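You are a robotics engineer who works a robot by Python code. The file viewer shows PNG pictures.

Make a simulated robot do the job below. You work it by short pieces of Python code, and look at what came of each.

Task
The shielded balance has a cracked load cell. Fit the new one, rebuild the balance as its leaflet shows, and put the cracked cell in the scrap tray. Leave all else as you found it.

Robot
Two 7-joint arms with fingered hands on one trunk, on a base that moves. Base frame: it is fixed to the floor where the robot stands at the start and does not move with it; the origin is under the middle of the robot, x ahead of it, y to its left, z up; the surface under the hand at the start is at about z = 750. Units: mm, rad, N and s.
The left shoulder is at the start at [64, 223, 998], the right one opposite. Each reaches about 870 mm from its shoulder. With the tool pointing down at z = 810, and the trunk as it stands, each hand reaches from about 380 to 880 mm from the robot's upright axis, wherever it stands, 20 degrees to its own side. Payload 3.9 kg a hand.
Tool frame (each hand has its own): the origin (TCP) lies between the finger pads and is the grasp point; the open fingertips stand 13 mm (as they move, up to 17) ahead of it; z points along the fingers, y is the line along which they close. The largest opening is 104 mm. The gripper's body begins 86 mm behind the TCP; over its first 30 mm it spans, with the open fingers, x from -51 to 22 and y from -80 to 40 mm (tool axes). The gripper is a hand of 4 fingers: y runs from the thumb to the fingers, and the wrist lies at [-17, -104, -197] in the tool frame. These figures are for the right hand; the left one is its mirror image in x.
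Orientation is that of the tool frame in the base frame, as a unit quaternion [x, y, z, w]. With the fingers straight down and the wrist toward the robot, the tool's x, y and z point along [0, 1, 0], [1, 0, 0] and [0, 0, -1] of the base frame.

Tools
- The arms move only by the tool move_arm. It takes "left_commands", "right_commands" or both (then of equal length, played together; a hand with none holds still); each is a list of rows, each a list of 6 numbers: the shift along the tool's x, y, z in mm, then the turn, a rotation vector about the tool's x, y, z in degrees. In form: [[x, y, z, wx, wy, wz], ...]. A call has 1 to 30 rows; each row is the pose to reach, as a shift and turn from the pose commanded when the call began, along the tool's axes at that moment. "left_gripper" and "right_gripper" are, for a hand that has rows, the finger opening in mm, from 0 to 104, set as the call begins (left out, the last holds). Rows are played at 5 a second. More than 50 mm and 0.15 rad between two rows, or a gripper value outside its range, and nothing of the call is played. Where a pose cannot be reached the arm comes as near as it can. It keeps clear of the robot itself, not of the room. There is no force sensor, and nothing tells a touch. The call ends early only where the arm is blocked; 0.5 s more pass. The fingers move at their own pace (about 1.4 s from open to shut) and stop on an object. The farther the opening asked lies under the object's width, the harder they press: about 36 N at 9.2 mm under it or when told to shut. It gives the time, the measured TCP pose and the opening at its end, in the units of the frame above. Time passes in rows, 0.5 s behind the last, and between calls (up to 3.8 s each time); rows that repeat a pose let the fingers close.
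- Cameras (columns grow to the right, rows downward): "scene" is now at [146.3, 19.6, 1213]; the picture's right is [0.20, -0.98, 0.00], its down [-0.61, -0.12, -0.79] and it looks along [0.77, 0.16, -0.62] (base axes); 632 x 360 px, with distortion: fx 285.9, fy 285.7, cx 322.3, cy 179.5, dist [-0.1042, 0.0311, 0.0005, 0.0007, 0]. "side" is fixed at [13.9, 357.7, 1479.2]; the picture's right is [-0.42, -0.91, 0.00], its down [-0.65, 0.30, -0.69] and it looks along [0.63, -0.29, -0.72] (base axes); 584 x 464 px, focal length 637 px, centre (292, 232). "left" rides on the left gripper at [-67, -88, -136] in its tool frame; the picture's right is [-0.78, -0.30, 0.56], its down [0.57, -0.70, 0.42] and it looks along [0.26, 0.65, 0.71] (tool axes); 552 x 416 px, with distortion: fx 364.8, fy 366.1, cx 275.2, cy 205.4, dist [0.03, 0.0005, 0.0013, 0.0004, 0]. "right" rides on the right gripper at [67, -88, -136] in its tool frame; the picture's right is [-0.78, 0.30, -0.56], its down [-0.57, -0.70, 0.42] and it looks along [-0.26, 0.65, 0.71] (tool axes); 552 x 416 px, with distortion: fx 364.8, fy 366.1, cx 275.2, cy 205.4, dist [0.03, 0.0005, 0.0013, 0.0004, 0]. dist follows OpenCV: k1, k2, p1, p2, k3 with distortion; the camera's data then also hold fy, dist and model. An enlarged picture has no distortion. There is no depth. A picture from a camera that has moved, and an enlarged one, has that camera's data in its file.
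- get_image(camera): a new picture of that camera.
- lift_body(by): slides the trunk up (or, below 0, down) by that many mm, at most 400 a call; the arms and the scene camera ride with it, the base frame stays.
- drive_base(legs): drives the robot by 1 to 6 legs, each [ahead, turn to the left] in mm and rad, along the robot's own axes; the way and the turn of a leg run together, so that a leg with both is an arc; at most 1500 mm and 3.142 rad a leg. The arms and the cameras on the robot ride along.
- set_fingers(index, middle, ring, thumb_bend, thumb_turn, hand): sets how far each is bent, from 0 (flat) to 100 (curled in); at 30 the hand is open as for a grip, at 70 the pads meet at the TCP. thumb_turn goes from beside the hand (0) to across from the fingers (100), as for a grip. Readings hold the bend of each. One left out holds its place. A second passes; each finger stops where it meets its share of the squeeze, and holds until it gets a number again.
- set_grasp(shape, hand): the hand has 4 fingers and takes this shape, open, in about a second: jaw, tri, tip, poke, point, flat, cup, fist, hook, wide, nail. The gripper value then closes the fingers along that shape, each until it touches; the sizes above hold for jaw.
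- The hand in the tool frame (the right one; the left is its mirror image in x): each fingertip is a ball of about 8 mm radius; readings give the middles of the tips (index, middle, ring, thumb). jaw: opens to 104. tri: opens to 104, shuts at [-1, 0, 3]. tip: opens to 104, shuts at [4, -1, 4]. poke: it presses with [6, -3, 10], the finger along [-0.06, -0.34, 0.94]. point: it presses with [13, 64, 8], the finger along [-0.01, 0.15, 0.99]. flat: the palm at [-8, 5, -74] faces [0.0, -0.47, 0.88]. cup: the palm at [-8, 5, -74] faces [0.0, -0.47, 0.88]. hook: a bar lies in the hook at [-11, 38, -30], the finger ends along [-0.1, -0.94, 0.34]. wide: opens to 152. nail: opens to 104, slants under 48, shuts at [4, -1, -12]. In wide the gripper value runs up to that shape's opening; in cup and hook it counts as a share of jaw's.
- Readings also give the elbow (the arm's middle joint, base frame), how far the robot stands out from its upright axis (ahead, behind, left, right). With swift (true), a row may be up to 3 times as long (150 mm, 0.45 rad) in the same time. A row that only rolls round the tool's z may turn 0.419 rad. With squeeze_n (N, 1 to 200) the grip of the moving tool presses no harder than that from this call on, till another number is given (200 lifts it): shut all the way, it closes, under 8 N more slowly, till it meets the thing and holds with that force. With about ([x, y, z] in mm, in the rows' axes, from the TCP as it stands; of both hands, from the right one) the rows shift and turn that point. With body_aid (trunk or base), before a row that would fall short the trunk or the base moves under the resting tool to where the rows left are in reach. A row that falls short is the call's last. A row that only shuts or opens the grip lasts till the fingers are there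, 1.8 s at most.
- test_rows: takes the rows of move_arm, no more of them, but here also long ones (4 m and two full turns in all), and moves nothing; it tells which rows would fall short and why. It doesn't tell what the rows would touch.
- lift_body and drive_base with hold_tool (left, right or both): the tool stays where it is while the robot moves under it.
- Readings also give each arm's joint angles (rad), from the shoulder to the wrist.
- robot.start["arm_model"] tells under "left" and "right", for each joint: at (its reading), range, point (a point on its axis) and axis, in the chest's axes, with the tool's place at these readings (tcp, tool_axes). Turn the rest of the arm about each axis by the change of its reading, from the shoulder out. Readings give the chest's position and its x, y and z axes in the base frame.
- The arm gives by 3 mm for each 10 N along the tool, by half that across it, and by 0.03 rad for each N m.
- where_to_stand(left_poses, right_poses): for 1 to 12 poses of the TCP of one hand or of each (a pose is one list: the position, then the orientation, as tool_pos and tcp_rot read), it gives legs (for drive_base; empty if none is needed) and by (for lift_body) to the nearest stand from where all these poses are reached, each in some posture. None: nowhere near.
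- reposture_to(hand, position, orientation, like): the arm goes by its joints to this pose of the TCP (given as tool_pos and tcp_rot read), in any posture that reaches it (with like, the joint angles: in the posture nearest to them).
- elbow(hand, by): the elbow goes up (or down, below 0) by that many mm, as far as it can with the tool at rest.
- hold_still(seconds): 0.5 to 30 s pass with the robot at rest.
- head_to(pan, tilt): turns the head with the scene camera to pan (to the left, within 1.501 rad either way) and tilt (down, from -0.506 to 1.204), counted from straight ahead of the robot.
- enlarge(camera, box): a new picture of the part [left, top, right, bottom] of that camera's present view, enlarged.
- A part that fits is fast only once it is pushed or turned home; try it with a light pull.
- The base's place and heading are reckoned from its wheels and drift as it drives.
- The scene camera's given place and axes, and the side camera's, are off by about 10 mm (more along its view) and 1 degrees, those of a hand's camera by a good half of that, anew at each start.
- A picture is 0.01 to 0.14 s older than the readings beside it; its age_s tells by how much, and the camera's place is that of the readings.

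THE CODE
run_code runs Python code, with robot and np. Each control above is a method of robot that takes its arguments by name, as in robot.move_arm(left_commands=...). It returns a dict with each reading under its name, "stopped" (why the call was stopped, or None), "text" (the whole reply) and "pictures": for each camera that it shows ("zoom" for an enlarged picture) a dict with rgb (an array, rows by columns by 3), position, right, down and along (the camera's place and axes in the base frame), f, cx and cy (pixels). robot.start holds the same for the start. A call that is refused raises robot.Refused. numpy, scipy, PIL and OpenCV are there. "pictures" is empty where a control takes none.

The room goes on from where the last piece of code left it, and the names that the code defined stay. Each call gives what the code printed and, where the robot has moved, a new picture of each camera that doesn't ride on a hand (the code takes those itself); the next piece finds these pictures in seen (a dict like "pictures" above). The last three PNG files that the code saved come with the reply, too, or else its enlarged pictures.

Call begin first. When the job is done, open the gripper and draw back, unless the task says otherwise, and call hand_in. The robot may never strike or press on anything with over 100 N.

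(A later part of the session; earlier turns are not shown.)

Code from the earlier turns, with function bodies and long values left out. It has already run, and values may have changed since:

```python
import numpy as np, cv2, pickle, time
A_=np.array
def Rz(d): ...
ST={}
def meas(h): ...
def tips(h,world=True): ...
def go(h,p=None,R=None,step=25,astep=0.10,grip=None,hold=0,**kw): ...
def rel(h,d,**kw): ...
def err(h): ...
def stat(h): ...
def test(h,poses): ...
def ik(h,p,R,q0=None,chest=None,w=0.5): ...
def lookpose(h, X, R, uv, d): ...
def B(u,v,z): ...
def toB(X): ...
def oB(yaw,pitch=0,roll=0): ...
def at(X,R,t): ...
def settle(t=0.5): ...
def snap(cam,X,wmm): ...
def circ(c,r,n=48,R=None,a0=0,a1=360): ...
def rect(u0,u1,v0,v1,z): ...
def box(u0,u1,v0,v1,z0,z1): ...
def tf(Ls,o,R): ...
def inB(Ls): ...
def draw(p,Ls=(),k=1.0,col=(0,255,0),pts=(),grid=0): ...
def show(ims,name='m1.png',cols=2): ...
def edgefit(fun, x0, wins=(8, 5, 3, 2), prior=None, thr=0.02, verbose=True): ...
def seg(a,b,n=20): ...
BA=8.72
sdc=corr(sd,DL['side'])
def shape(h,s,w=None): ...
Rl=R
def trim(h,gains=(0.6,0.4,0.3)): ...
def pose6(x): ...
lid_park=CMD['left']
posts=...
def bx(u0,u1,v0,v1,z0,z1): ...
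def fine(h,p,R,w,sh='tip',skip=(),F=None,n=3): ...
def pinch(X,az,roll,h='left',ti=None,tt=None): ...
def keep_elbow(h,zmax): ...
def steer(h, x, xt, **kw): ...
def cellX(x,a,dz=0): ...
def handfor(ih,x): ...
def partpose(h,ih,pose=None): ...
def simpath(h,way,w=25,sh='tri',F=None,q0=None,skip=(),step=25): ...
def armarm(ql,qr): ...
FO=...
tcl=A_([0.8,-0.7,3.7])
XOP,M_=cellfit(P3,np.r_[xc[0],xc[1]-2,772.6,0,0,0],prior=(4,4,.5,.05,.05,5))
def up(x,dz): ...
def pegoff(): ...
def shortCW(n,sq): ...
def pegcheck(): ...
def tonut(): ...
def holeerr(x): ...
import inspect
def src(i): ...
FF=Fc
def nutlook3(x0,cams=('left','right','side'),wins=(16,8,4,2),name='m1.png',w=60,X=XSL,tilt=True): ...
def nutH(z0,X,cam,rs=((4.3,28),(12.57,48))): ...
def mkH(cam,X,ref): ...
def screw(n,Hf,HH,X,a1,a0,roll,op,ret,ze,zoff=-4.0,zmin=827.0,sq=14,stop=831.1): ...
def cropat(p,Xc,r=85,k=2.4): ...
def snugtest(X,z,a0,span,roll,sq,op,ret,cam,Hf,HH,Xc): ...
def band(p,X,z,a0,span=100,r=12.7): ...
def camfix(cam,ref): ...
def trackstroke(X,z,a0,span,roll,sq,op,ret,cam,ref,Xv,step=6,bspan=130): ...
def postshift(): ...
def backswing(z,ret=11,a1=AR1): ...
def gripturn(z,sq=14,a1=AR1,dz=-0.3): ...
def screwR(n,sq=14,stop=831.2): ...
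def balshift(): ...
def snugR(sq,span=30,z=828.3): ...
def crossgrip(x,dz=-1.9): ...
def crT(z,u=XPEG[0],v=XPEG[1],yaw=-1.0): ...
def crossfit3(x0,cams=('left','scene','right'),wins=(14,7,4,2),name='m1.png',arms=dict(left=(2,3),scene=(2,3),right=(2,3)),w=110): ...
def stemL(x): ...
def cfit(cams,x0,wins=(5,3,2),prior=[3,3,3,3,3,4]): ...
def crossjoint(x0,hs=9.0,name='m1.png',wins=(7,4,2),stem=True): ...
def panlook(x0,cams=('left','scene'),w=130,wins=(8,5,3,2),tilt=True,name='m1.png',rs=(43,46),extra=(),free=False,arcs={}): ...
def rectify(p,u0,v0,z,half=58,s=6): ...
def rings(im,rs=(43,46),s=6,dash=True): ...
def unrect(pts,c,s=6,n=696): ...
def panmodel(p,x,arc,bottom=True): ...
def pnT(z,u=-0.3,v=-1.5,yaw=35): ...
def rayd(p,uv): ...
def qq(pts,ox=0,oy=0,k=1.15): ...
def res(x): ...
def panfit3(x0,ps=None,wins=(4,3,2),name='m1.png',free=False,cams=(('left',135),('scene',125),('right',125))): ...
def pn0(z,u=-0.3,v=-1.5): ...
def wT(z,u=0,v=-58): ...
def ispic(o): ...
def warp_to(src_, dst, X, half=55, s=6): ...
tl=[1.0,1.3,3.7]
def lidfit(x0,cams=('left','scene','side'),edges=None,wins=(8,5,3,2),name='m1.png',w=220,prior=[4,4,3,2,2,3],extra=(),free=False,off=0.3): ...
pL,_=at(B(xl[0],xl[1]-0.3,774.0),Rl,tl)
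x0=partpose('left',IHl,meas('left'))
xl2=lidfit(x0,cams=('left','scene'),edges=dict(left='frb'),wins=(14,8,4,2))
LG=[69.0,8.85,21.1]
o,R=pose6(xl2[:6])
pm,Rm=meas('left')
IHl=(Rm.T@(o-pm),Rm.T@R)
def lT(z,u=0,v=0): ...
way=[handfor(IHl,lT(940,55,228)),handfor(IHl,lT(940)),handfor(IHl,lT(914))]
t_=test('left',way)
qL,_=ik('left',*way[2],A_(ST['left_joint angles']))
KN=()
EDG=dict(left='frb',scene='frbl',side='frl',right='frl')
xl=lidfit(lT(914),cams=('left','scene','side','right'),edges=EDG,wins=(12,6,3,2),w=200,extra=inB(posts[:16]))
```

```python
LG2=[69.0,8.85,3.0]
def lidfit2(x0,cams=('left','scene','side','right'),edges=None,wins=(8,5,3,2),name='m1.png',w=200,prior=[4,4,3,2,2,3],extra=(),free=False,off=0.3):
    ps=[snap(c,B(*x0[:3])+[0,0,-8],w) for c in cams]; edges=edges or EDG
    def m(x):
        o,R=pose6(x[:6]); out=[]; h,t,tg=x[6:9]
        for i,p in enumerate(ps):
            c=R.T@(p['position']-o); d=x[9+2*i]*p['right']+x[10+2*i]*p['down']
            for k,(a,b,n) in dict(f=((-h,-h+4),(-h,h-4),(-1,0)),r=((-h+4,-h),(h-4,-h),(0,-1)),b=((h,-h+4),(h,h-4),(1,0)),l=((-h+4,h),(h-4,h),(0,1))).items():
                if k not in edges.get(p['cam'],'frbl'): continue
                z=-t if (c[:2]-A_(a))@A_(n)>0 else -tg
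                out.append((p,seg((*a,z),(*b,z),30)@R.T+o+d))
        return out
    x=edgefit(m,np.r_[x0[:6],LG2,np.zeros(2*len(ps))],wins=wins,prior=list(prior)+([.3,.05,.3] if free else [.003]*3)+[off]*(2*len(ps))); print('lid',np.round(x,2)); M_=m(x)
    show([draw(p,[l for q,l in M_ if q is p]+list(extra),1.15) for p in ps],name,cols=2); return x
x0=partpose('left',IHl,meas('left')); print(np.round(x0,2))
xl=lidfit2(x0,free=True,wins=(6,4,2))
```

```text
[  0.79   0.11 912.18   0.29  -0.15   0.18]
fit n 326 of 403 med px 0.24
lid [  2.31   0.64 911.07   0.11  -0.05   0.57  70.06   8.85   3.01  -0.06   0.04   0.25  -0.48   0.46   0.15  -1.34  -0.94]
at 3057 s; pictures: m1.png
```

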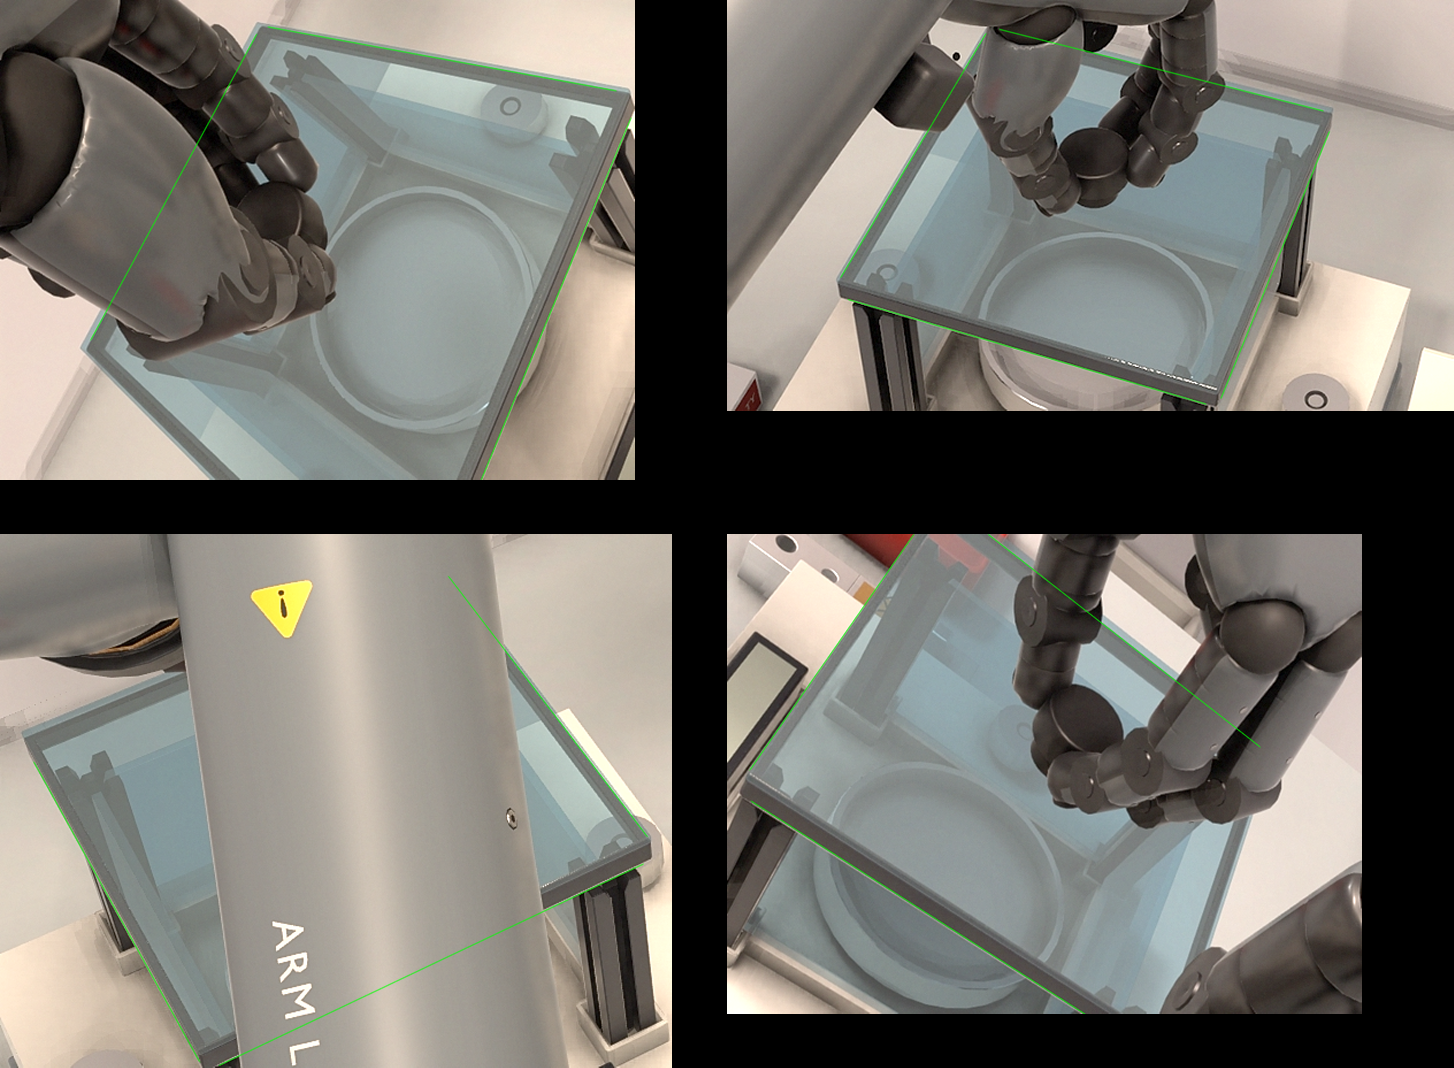

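```python
LG2=[70.06,8.85,3.0]
steer('left',np.r_[2.1,0.6,xl[2],0,0,0.5],lT(907),step=1.2); settle(); print(err('left'))
xl=lidfit2(lT(907),wins=(8,4,2),extra=inB(posts[:16]))
```

```text
(array([-0.15, -0.47, -0.26]), array([ 0.57, -0.08,  0.21]))
fit n 317 of 403 med px 0.25
lid [ -0.86  -0.29 908.14   0.57  -1.22   1.55  70.06   8.85   3.     0.06   0.08   0.45  -0.32   0.24  -0.13  -1.35  -0.39]
at 3059 s; pictures: scene, side, m1.png
```

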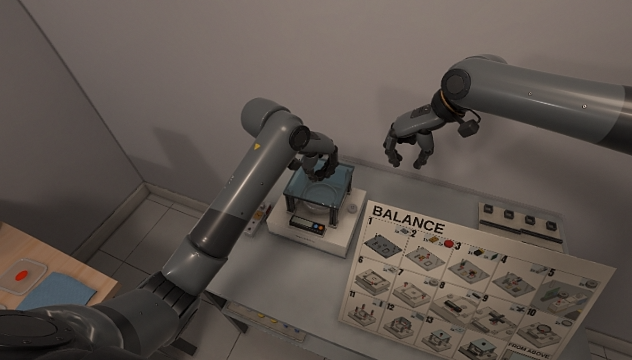

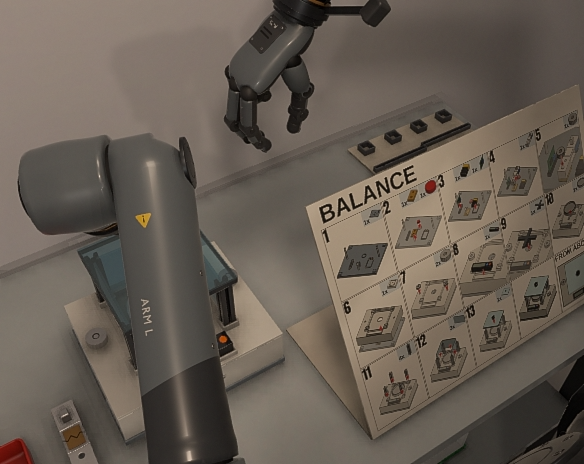

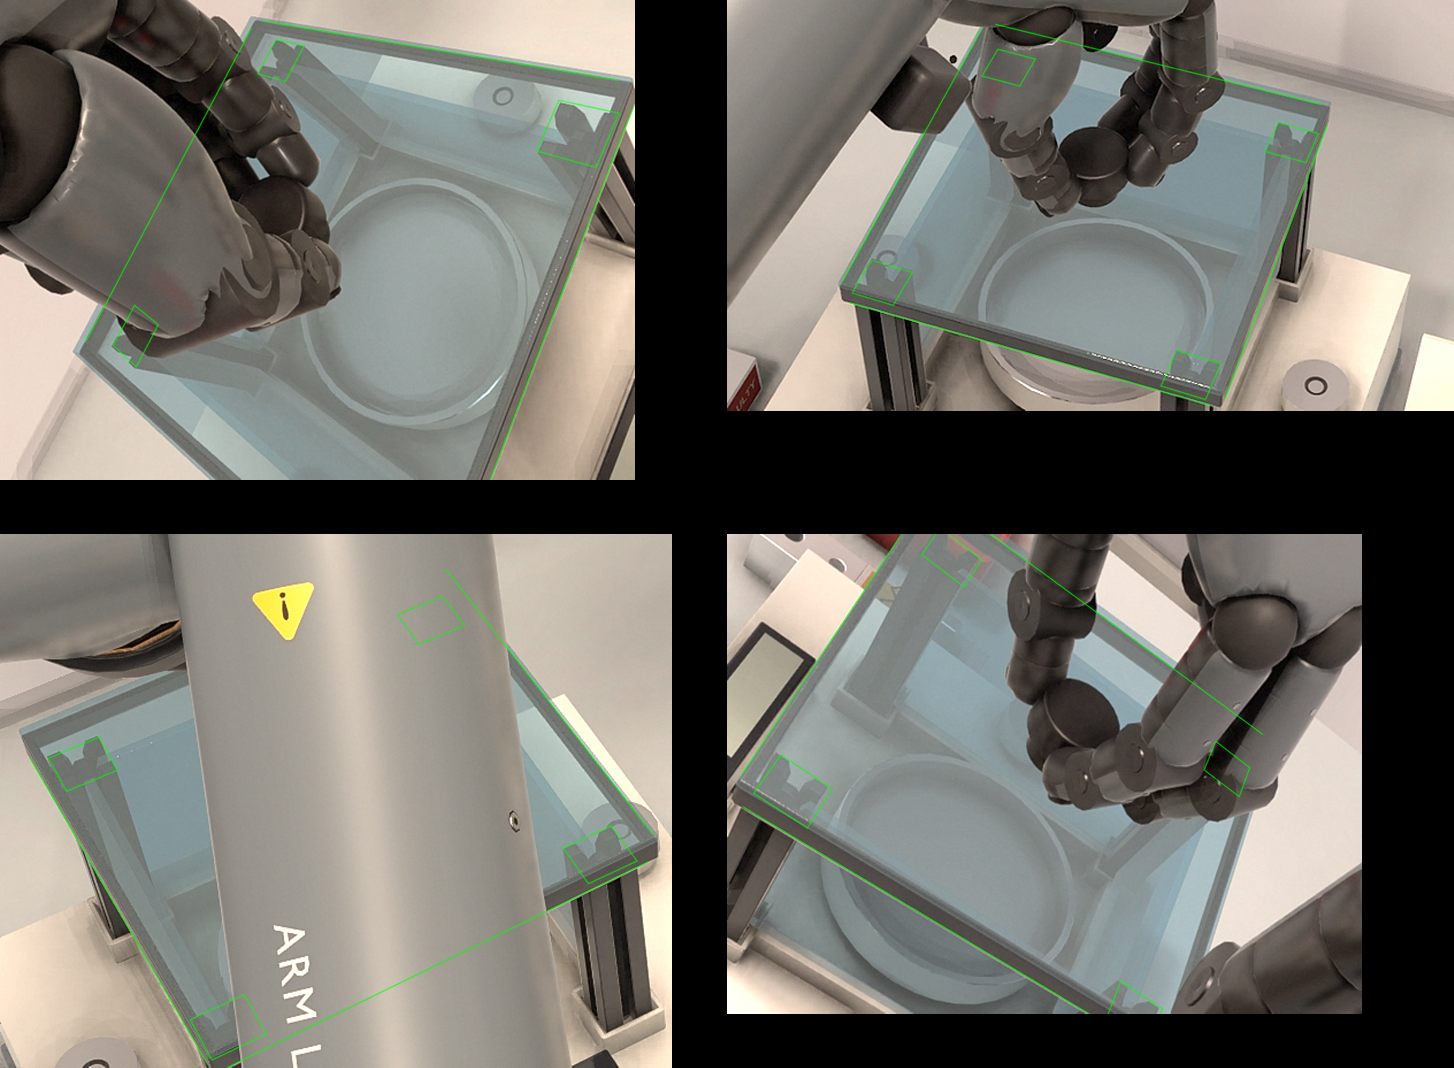

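```python
settle(1.5); stat('left'); xl=lidfit2(xl,wins=(6,4,2),name='m0.png')
steer('left',xl[:6],lT(907),step=1.0,astep=0.008); settle(1); print(err('left'),ST['left_width'])
xl=lidfit2(lT(907),wins=(8,4,2),extra=inB(posts[:16]))
```

```text
left pos [526.5, 294.8, 925.6] err [-0.15 -0.47 -0.16] [ 0.57 -0.08  0.21] w 17.5 bend [65.0, 64.0, 100.0, 63.0, 100.0] elb [119.4, 341.4, 983.1] q [0.34, 0.328, -0.216, 1.874, 0.621, -1.459, -0.248]
fit n 316 of 403 med px 0.27
lid [ -0.81   0.06 908.28   0.58  -1.11   0.54  70.06   8.85   3.    -0.02  -0.08   0.69  -0.35   0.62   0.13  -1.33  -0.09]
(array([-1.34,  0.42, -0.34]), array([ 0.31, -0.1 ,  0.23])) 17.5
fit n 331 of 403 med px 0.25
lid [ -0.45   0.27 906.49  -0.13   0.04  -0.05  70.06   8.85   3.    -0.13  -0.05   0.02  -0.02   0.32   0.34  -1.74  -0.88]
at 3062 s; pictures: scene, side, m0.png, m1.png
```

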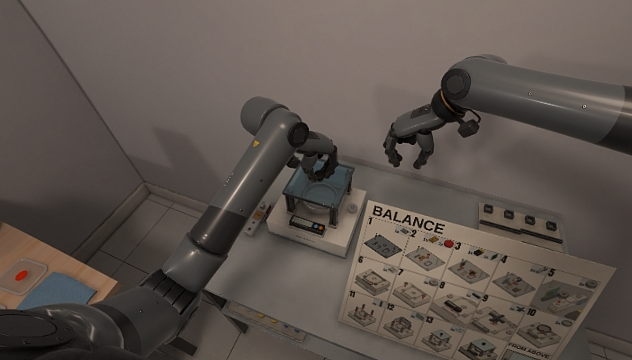

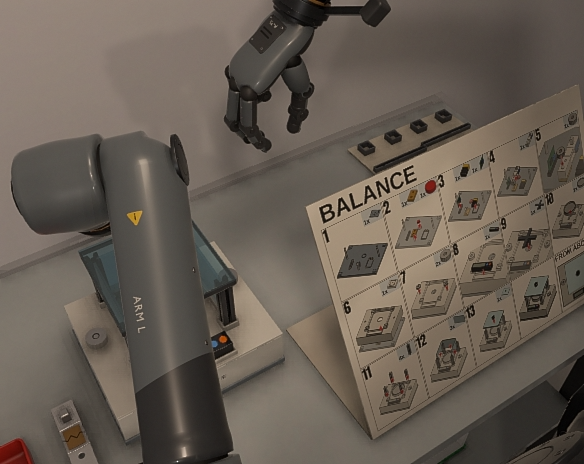

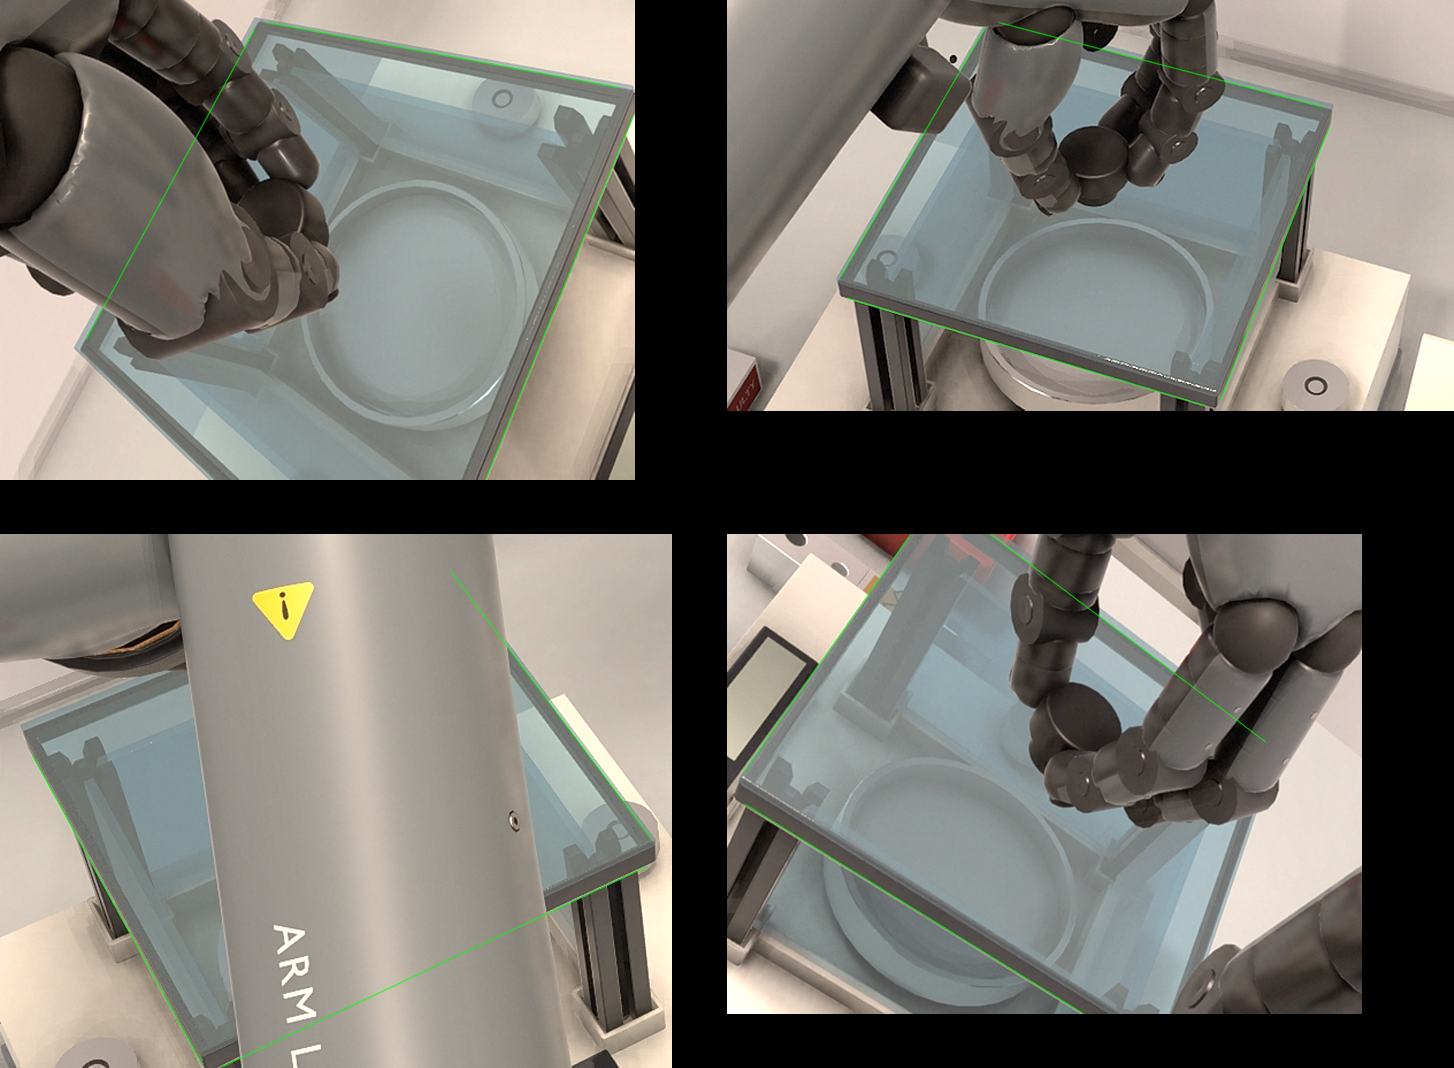

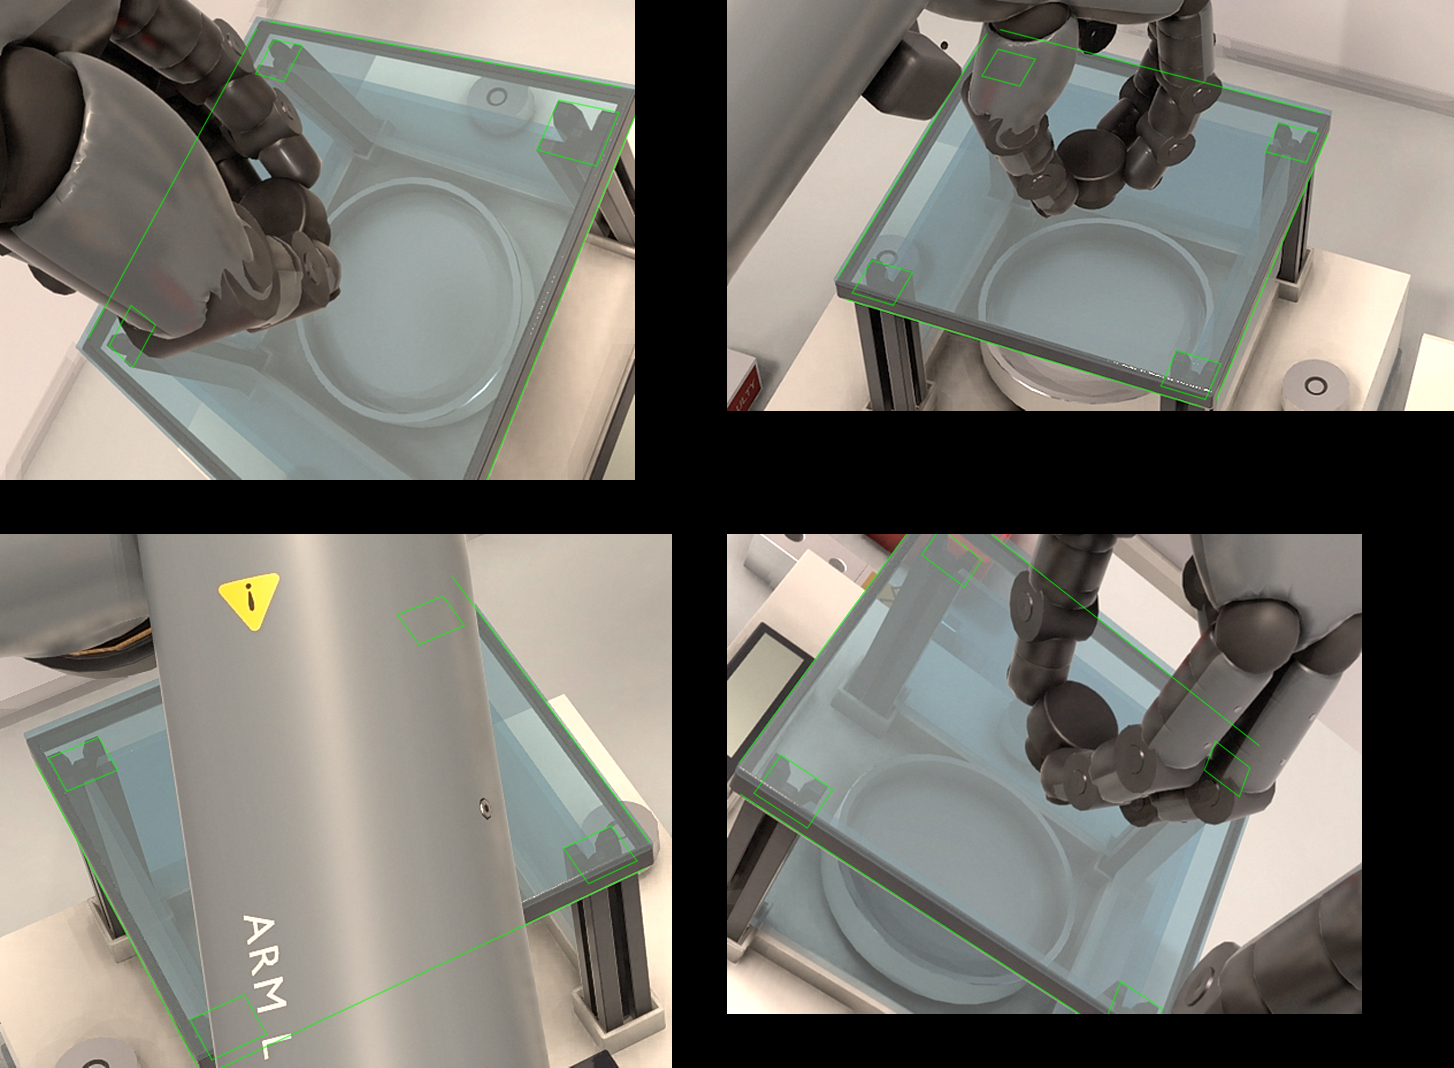

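```python
rel('left',Rz(BA)@[0.4,-0.2,0]+[0,0,-4.5],step=0.9); settle(0.8); print(err('left'))
xl=lidfit2(lT(902),wins=(8,4,2),name='m0.png')
if xl[2]<903.2 and np.hypot(xl[3],xl[4])<1.2:
    rel('left',[0,0,-(xl[2]-898.6)],step=0.9); settle(0.8); print(err('left'))
    xl=lidfit2(lT(899),wins=(8,4,2))
```

```text
(array([-1.57, -1.85, -0.84]), array([ 0.31, -0.1 ,  0.23]))
fit n 328 of 403 med px 0.28
lid [ -0.97  -0.82 901.94   0.03  -0.21  -0.18  70.06   8.85   3.     0.02  -0.28   0.04  -0.6   -0.03   0.28  -1.09  -0.8 ]
(array([-1.07, -0.45, -0.9 ]), array([ 0.31, -0.1 ,  0.23]))
fit n 326 of 403 med px 0.2
lid [  0.12  -0.63 898.41   0.02  -0.07  -0.16  70.06   8.85   3.    -0.     0.07   0.18  -0.39   0.08   0.01  -1.26  -0.58]
at 3067 s; pictures: scene, side, m0.png, m1.png
```

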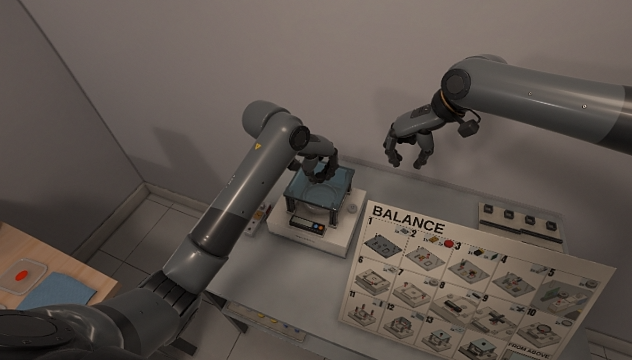

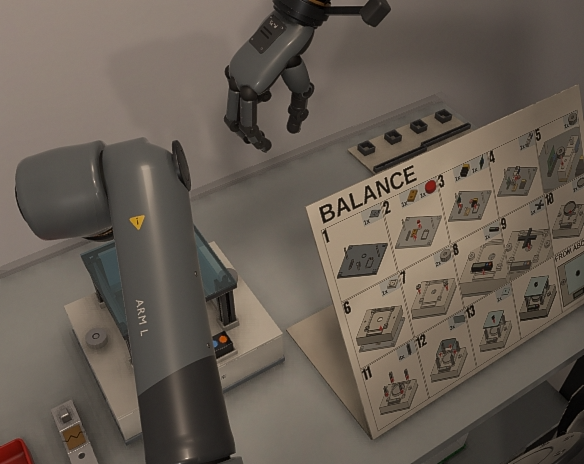

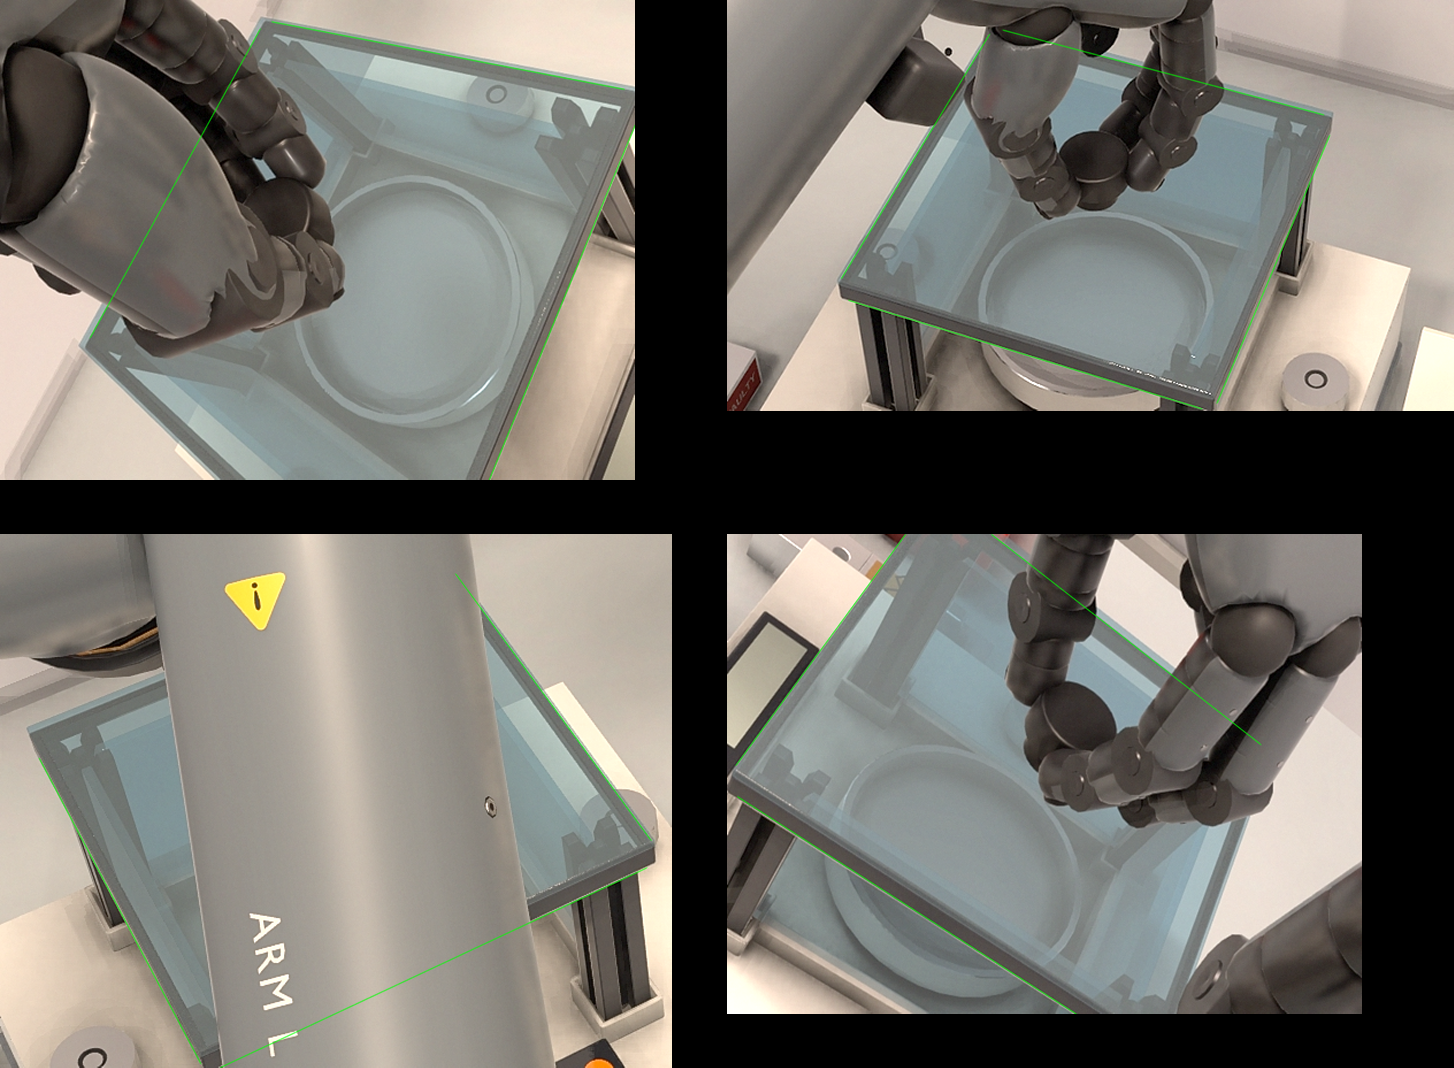

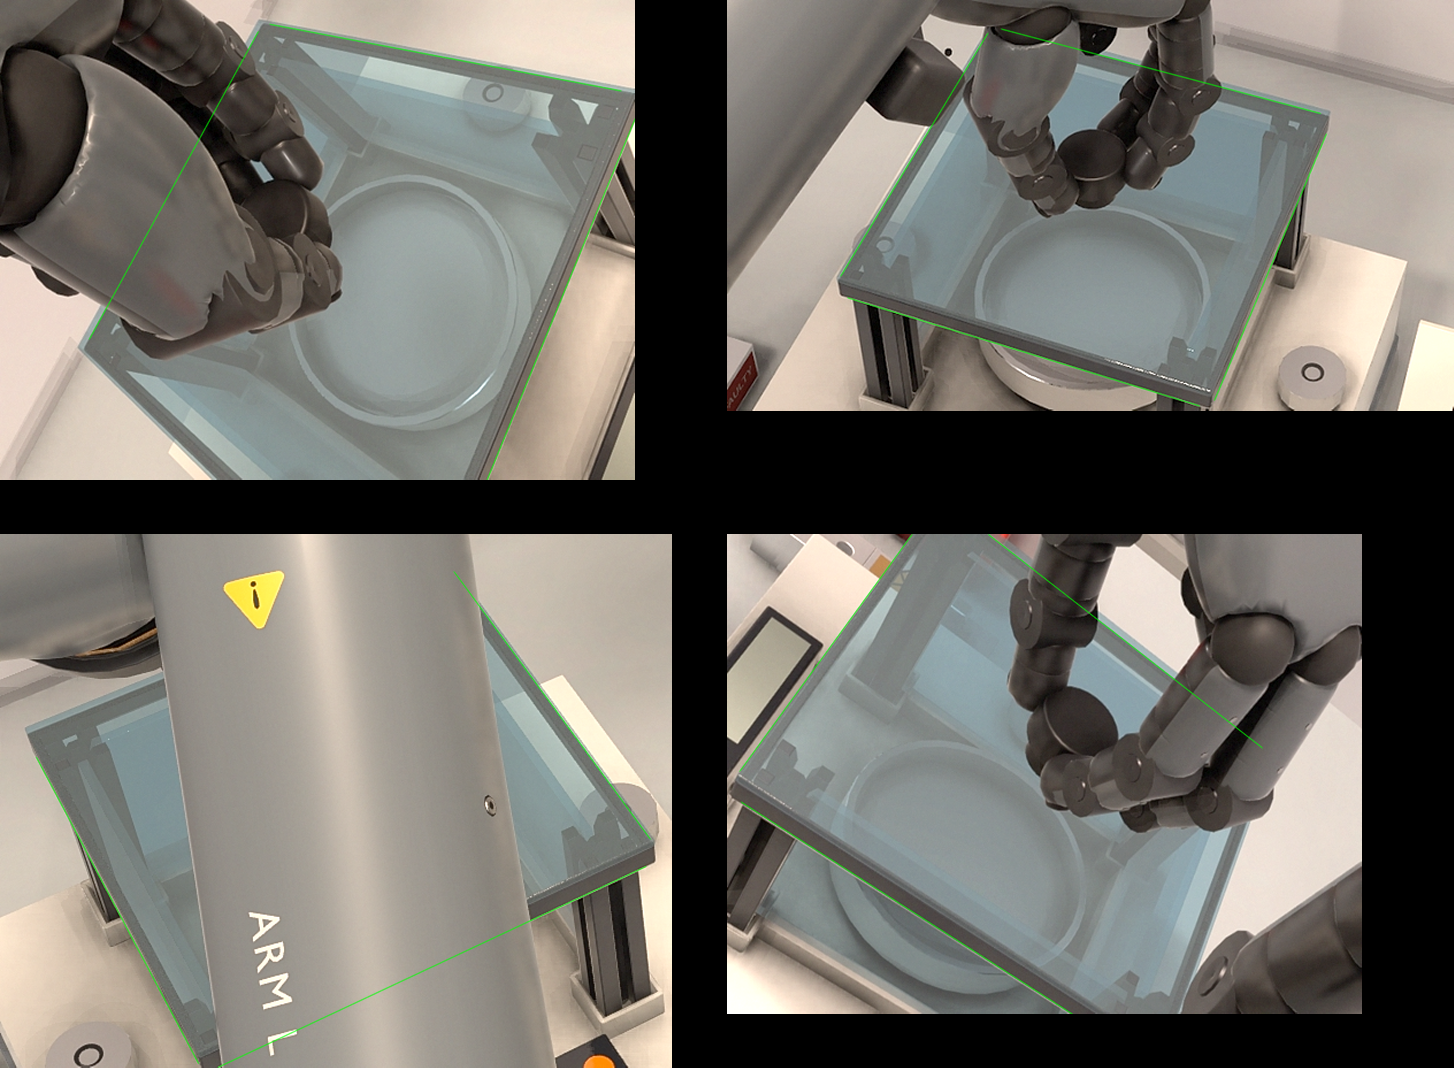

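```python
go('left',grip=50,hold=4); settle(); rel('left',[0,0,15],step=4); rel('left',[0,0,45],step=12)
FF['lidS']=bx(-71,71,-71,71,889,900); FF['knobS']=bx(-13,13,-13,13,899,921)
go('left',B(-20,250,990),oB(-60,0),step=18); settle(1); stat('left')
Xc_=B(-10,0,845); new=snap('side',Xc_,330)
a_=warp_to(sdc,new,Xc_,150,2.3); b_=warp_to(new,new,Xc_,150,2.3)
df=np.clip(128+2*(a_.astype(int)-b_.astype(int)),0,255).astype(np.uint8)
show([a_,b_,df],cols=2)
```

```text
left pos [473.8, 541.0, 988.2] err [ 1.97 -0.83 -1.8 ] [-0.11 -0.04  0.18] w 49.7 bend [51.0, 51.0, 95.0, 51.0, 100.0] elb [139.3, 449.6, 1078.6] q [0.578, 0.717, 0.175, 1.356, 1.227, -1.794, -1.044]
at 3076 s; pictures: scene, side, m1.png
```

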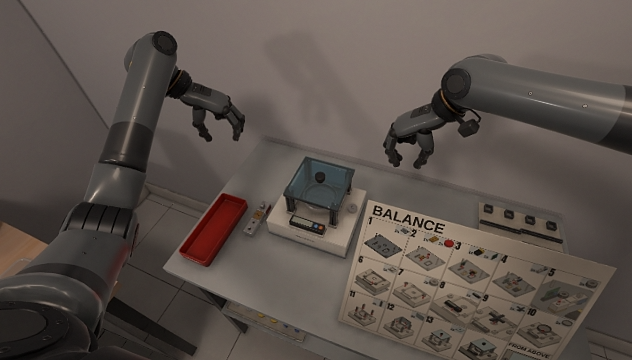

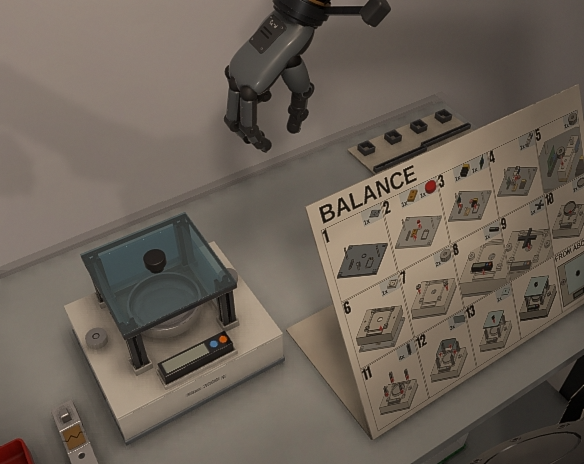

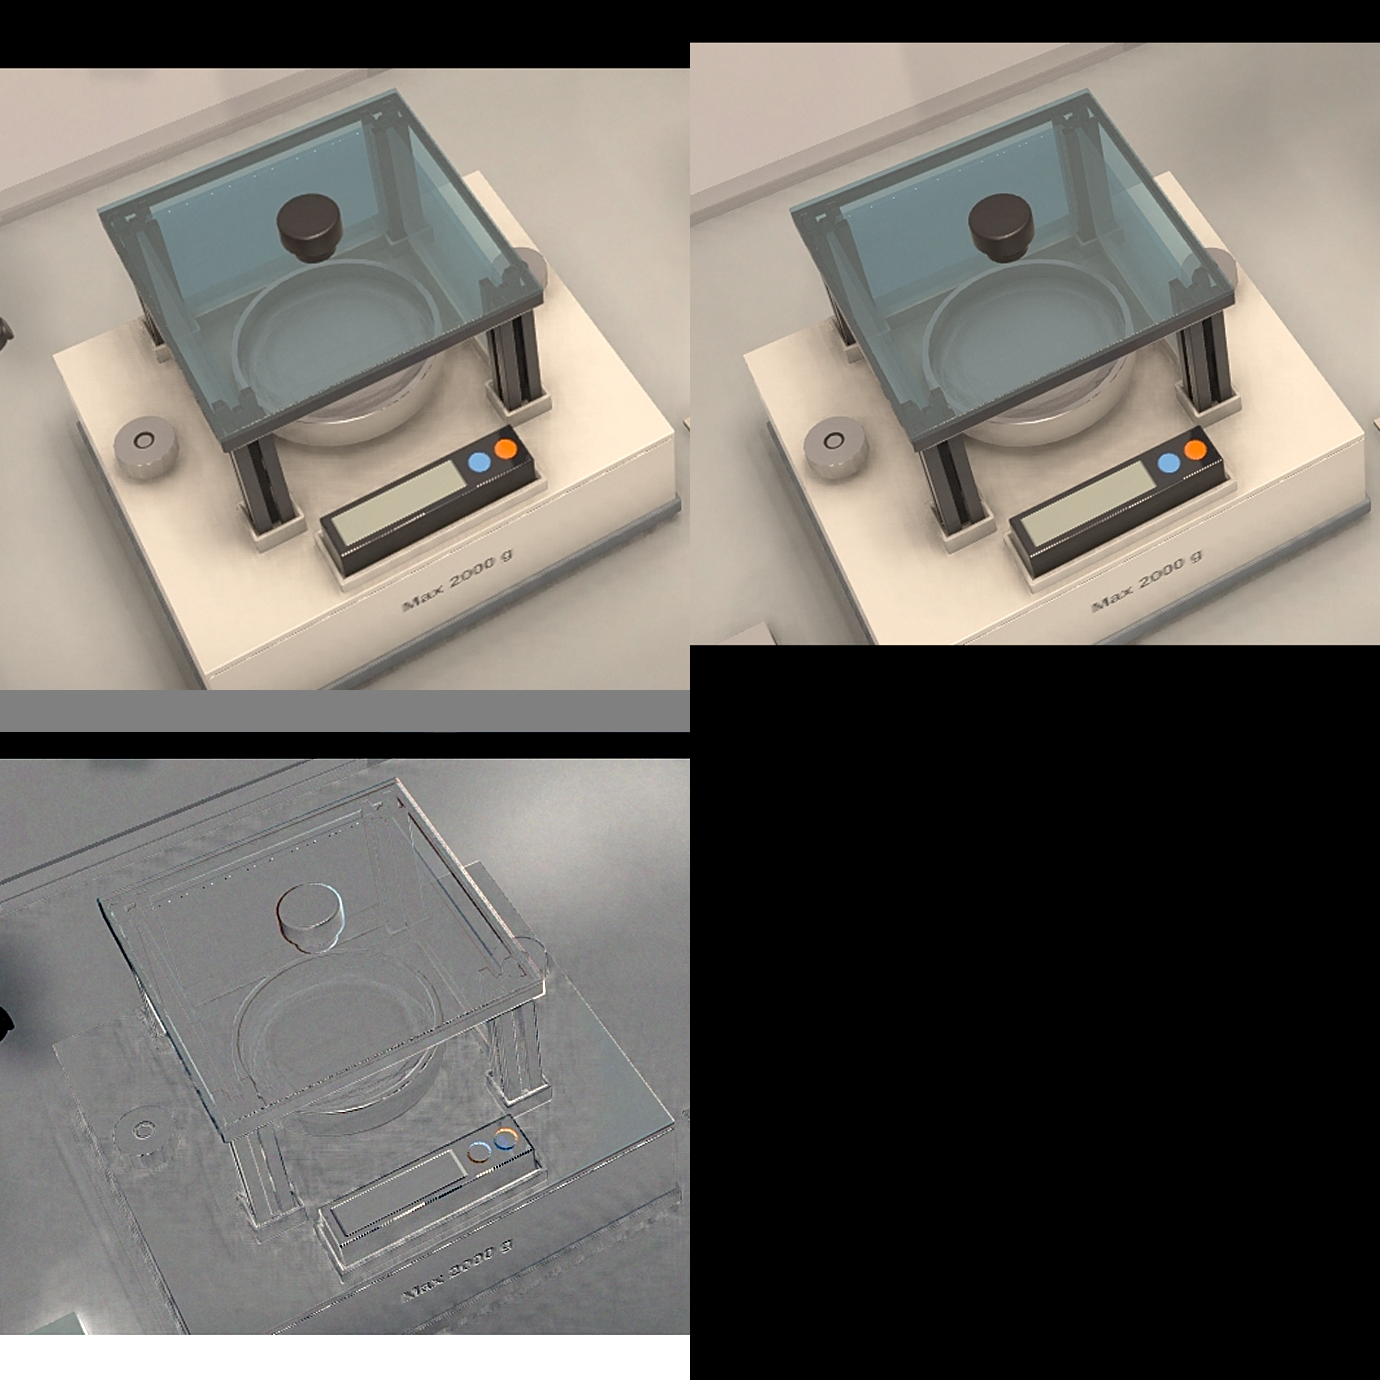

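```python
print(XOP,tcl,FF['cover'],FF['tray']); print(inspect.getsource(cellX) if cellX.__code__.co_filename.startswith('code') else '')
FF['plate']=FO['plate']
for pitch in(-15,-8,-3,4,10,18):
  for a in(-40,-55,-70):
    pG,RG=at(cellX(XOP,a,-6.5),oB(-90,pitch),tcl); q_,e=ik('left',pG,RG,A_(ST['left_joint angles']))
    print(pitch,a,fine('left',pG,RG,32,'tri',F=FF,skip=('oldcell',),n=3),round(e,1),np.round(q_,2))
```

```text
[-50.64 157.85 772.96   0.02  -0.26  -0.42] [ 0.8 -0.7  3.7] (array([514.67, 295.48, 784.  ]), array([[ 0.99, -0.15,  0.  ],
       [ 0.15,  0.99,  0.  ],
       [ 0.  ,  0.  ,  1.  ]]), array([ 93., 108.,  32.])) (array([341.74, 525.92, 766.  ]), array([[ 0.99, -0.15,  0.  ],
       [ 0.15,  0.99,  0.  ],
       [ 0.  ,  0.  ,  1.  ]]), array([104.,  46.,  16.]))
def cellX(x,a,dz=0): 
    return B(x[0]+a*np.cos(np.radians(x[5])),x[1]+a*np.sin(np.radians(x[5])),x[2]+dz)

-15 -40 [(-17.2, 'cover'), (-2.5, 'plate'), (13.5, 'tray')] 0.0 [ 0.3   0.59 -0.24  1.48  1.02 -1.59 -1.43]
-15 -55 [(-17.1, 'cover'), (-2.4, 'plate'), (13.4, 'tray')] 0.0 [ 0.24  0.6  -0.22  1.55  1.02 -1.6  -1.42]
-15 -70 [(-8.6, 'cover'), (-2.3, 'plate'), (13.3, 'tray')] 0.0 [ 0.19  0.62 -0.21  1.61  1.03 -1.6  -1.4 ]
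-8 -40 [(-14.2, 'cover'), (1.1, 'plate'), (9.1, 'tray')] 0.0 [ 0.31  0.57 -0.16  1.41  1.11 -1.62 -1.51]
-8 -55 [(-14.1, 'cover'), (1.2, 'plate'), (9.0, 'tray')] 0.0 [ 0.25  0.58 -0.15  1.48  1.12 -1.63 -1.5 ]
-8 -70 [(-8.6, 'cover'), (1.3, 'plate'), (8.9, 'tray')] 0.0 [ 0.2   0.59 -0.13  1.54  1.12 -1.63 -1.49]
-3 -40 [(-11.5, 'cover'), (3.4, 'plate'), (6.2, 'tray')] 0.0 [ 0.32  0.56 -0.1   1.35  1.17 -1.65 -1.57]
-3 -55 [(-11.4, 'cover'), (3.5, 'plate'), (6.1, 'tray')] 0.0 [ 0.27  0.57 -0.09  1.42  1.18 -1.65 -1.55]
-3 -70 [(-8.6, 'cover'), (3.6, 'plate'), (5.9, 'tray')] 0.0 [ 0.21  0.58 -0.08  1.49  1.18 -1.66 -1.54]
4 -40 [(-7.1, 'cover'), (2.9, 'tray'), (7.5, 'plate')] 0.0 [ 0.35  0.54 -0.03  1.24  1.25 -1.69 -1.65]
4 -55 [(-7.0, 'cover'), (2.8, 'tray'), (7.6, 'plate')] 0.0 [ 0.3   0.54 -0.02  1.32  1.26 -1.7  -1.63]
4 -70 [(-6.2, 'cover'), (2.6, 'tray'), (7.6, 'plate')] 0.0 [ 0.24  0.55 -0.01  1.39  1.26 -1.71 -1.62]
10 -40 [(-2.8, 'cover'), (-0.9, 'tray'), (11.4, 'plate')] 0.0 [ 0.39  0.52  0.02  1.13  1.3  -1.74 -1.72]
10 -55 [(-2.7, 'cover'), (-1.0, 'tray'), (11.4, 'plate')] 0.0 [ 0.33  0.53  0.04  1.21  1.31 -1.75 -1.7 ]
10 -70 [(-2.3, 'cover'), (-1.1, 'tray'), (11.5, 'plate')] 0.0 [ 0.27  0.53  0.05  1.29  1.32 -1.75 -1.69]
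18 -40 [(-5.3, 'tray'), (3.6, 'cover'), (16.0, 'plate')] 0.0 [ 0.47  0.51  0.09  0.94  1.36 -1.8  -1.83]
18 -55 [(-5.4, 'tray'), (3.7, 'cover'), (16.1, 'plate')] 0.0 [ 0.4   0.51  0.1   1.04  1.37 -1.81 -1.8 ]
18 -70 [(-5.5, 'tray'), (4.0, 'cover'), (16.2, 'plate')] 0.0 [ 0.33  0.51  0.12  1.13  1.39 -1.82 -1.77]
at 3076 s; pictures: none, as the robot has not moved
```

```python
for a in(-20,-35,-55):
  for ro in(0,):
    for pitch in(0,5,10,15):
      p0_,R0_=pinch(cellX(XOP,a,-6),-90,ro); X_=cellX(XOP,a,-6); D=oB(-90,pitch)@oB(-90).T
      pG,RG=X_+D@(p0_-X_),D@R0_; q_,e=ik('left',pG,RG,A_(ST['left_joint angles']))
      print(a,ro,pitch,fine('left',pG,RG,31,'tip',F=FF,skip=('oldcell',),n=3),round(e,1),np.round(q_,2))
print('regrip')
for uv in((50,190),(60,200),(70,215)):
    xo=np.r_[uv[0]+55,uv[1],772.9,0,0,0]; pG,RG=at(cellX(xo,-55,-6.5),oB(-90,-3),tcl); q_,e=ik('left',pG,RG,A_(ST['left_joint angles']))
    print(uv,fine('left',pG,RG,36,'tri',F=FF,skip=('oldcell',),n=3),round(e,1),np.round(q_,2))
print('tray')
for uv in((-150,254),(-130,254),(-110,254)):
  for pitch in(-8,-3,3):
    xo=np.r_[uv[0]+32,uv[1],776,0,0,0]; pG,RG=at(cellX(xo,-55,-6.5),oB(-90,pitch),tcl); q_,e=ik('left',pG,RG,A_(ST['left_joint angles']))
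    Ft=dict(wR=bx(-255,-48,208,215,751,782),wL=bx(-255,-48,293,300,751,782),wF=bx(-256,-249,208,300,751,782),wB=bx(-54,-47,208,300,751,782))
    print(uv,pitch,fine('left',pG,RG,22,'tri',F=Ft,n=2),fine('left',pG,RG,29,'tri',F=Ft,n=2),round(e,1),np.round(q_,2))
```

```text
-20 0 0 [(1.8, 'cover'), (4.8, 'tray'), (12.4, 'plate')] 0.0 [ 0.36  0.51 -0.02  1.25  1.19 -1.58 -1.48]
-20 0 5 [(2.4, 'tray'), (5.3, 'cover'), (14.9, 'plate')] 0.0 [ 0.39  0.5   0.03  1.17  1.24 -1.61 -1.54]
-20 0 10 [(-1.0, 'tray'), (9.0, 'cover'), (17.1, 'plate')] 0.0 [ 0.43  0.5   0.07  1.06  1.29 -1.65 -1.6 ]
-20 0 15 [(-3.6, 'tray'), (13.0, 'cover'), (17.2, 'plate')] 0.0 [ 0.48  0.49  0.11  0.93  1.33 -1.69 -1.66]
-35 0 0 [(1.9, 'cover'), (4.6, 'tray'), (12.4, 'plate')] 0.0 [ 0.3   0.52 -0.01  1.33  1.19 -1.59 -1.46]
-35 0 5 [(2.3, 'tray'), (5.4, 'cover'), (15.0, 'plate')] 0.0 [ 0.33  0.51  0.04  1.25  1.25 -1.62 -1.52]
-35 0 10 [(-1.1, 'tray'), (9.1, 'cover'), (17.2, 'plate')] 0.0 [ 0.37  0.5   0.09  1.15  1.3  -1.66 -1.57]
-35 0 15 [(-3.7, 'tray'), (13.1, 'cover'), (17.3, 'plate')] 0.0 [ 0.41  0.49  0.13  1.04  1.34 -1.7  -1.63]
-55 0 0 [(2.0, 'cover'), (4.5, 'tray'), (12.5, 'plate')] 0.0 [ 0.23  0.53  0.01  1.42  1.2  -1.6  -1.45]
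-55 0 5 [(2.2, 'tray'), (5.5, 'cover'), (15.1, 'plate')] 0.0 [ 0.25  0.51  0.06  1.34  1.26 -1.63 -1.5 ]
-55 0 10 [(-1.2, 'tray'), (9.3, 'cover'), (17.4, 'plate')] 0.0 [ 0.29  0.5   0.1   1.25  1.31 -1.67 -1.55]
-55 0 15 [(-3.9, 'tray'), (13.3, 'cover'), (17.4, 'plate')] 0.0 [ 0.33  0.49  0.15  1.15  1.36 -1.71 -1.6 ]
regrip
(50, 190) [(19.1, 'cover'), (29.7, 'plate'), (42.7, 'nutLs')] 29.1 [ 1.    0.53 -0.68  0.36  1.59 -1.34 -1.9 ]
(60, 200) [(29.1, 'cover'), (38.5, 'plate'), (56.4, 'nutLs')] 37.4 [ 1.    0.54 -0.69  0.36  1.59 -1.32 -1.91]
(70, 215) [(44.1, 'cover'), (51.7, 'plate'), (74.4, 'nutLs')] 47.2 [ 1.    0.56 -0.69  0.36  1.59 -1.3  -1.92]
tray
(-150, 254) -8 [(-8.4, 'wR'), (5.4, 'wL')] [(-11.8, 'wR'), (2.4, 'wL')] 0.0 [ 0.1   0.7   0.03  1.5   1.19 -1.7  -1.68]
(-150, 254) -3 [(-7.0, 'wR'), (2.3, 'wL')] [(-8.4, 'wR'), (-0.2, 'wL')] 0.0 [ 0.13  0.68  0.08  1.42  1.25 -1.74 -1.73]
(-150, 254) 3 [(-3.3, 'wR'), (-1.1, 'wL')] [(-6.1, 'wR'), (-4.0, 'wL')] 0.0 [ 0.17  0.67  0.12  1.31  1.31 -1.79 -1.79]
(-130, 254) -8 [(-8.4, 'wR'), (5.4, 'wL')] [(-11.8, 'wR'), (2.4, 'wL')] 0.0 [ 0.17  0.69  0.    1.42  1.19 -1.69 -1.68]
(-130, 254) -3 [(-7.0, 'wR'), (2.3, 'wL')] [(-8.4, 'wR'), (-0.2, 'wL')] 0.0 [ 0.2   0.68  0.05  1.34  1.24 -1.73 -1.74]
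(-130, 254) 3 [(-3.3, 'wR'), (-1.1, 'wL')] [(-6.1, 'wR'), (-4.0, 'wL')] 0.0 [ 0.25  0.66  0.09  1.22  1.3  -1.78 -1.81]
(-110, 254) -8 [(-8.4, 'wR'), (5.4, 'wL')] [(-11.8, 'wR'), (2.4, 'wL')] 0.0 [ 0.25  0.68 -0.03  1.33  1.18 -1.68 -1.7 ]
(-110, 254) -3 [(-7.0, 'wR'), (2.3, 'wL')] [(-8.4, 'wR'), (-0.2, 'wL')] 0.0 [ 0.28  0.67  0.02  1.25  1.23 -1.72 -1.76]
(-110, 254) 3 [(-3.3, 'wR'), (-1.1, 'wL')] [(-6.1, 'wR'), (-4.0, 'wL')] 0.0 [ 0.33  0.66  0.06  1.12  1.28 -1.77 -1.83]
at 3076 s; pictures: none, as the robot has not moved
```

```python
shape('left','tip',24)
R=oB(-10,0); pv=lookpose('left',B(-110,205,770),R,(390,240),340); print(np.round(toB(pv)))
way=[(pv,R)]; simpath('left',way,w=24,sh='tip',F=FF); t_=test('left',way); print(t_[:40]); assert t_.startswith('every')
go('left',pv,R,step=18); keep_elbow('left',1030); settle(1); stat('left')
pt=[snap('left',B(-135,225,770),290),snap('scene',B(-135,225,770),290)]
Ls=inB(rect(-255,-48,210,298,781))
o,R_=pose6(XOP); Lc=tf(box(-87,23,-12.5,12.5,-21.5,0)+box(-5,5,-5,5,0,15),o,R_)
show([draw(p,Ls+Lc,1.25) for p in pt],cols=2)
```

```text
[-171.  260.  934.]
[-171.  260.  934.] e 0.0 lim 0.24 fore (254, 'table') hand (138.1, 'tray') [-0.11  0.41  0.45  2.16  0.78 -1.58 -0.36] [-544.  141.  971.]
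every row is in reach
left fingertips at
left pos [320.8, 526.9, 934.3] err [ 0.05 -1.46  0.15] [-0.08 -0.08  0.15] w 21.1 bend [61.0, 93.0, 95.0, 62.0, 100.0] elb [-38.3, 357.0, 973.3] q [-0.133, 0.431, 0.438, 2.164, 0.794, -1.559, -0.347]
at 3083 s; pictures: scene, side, m1.png
```

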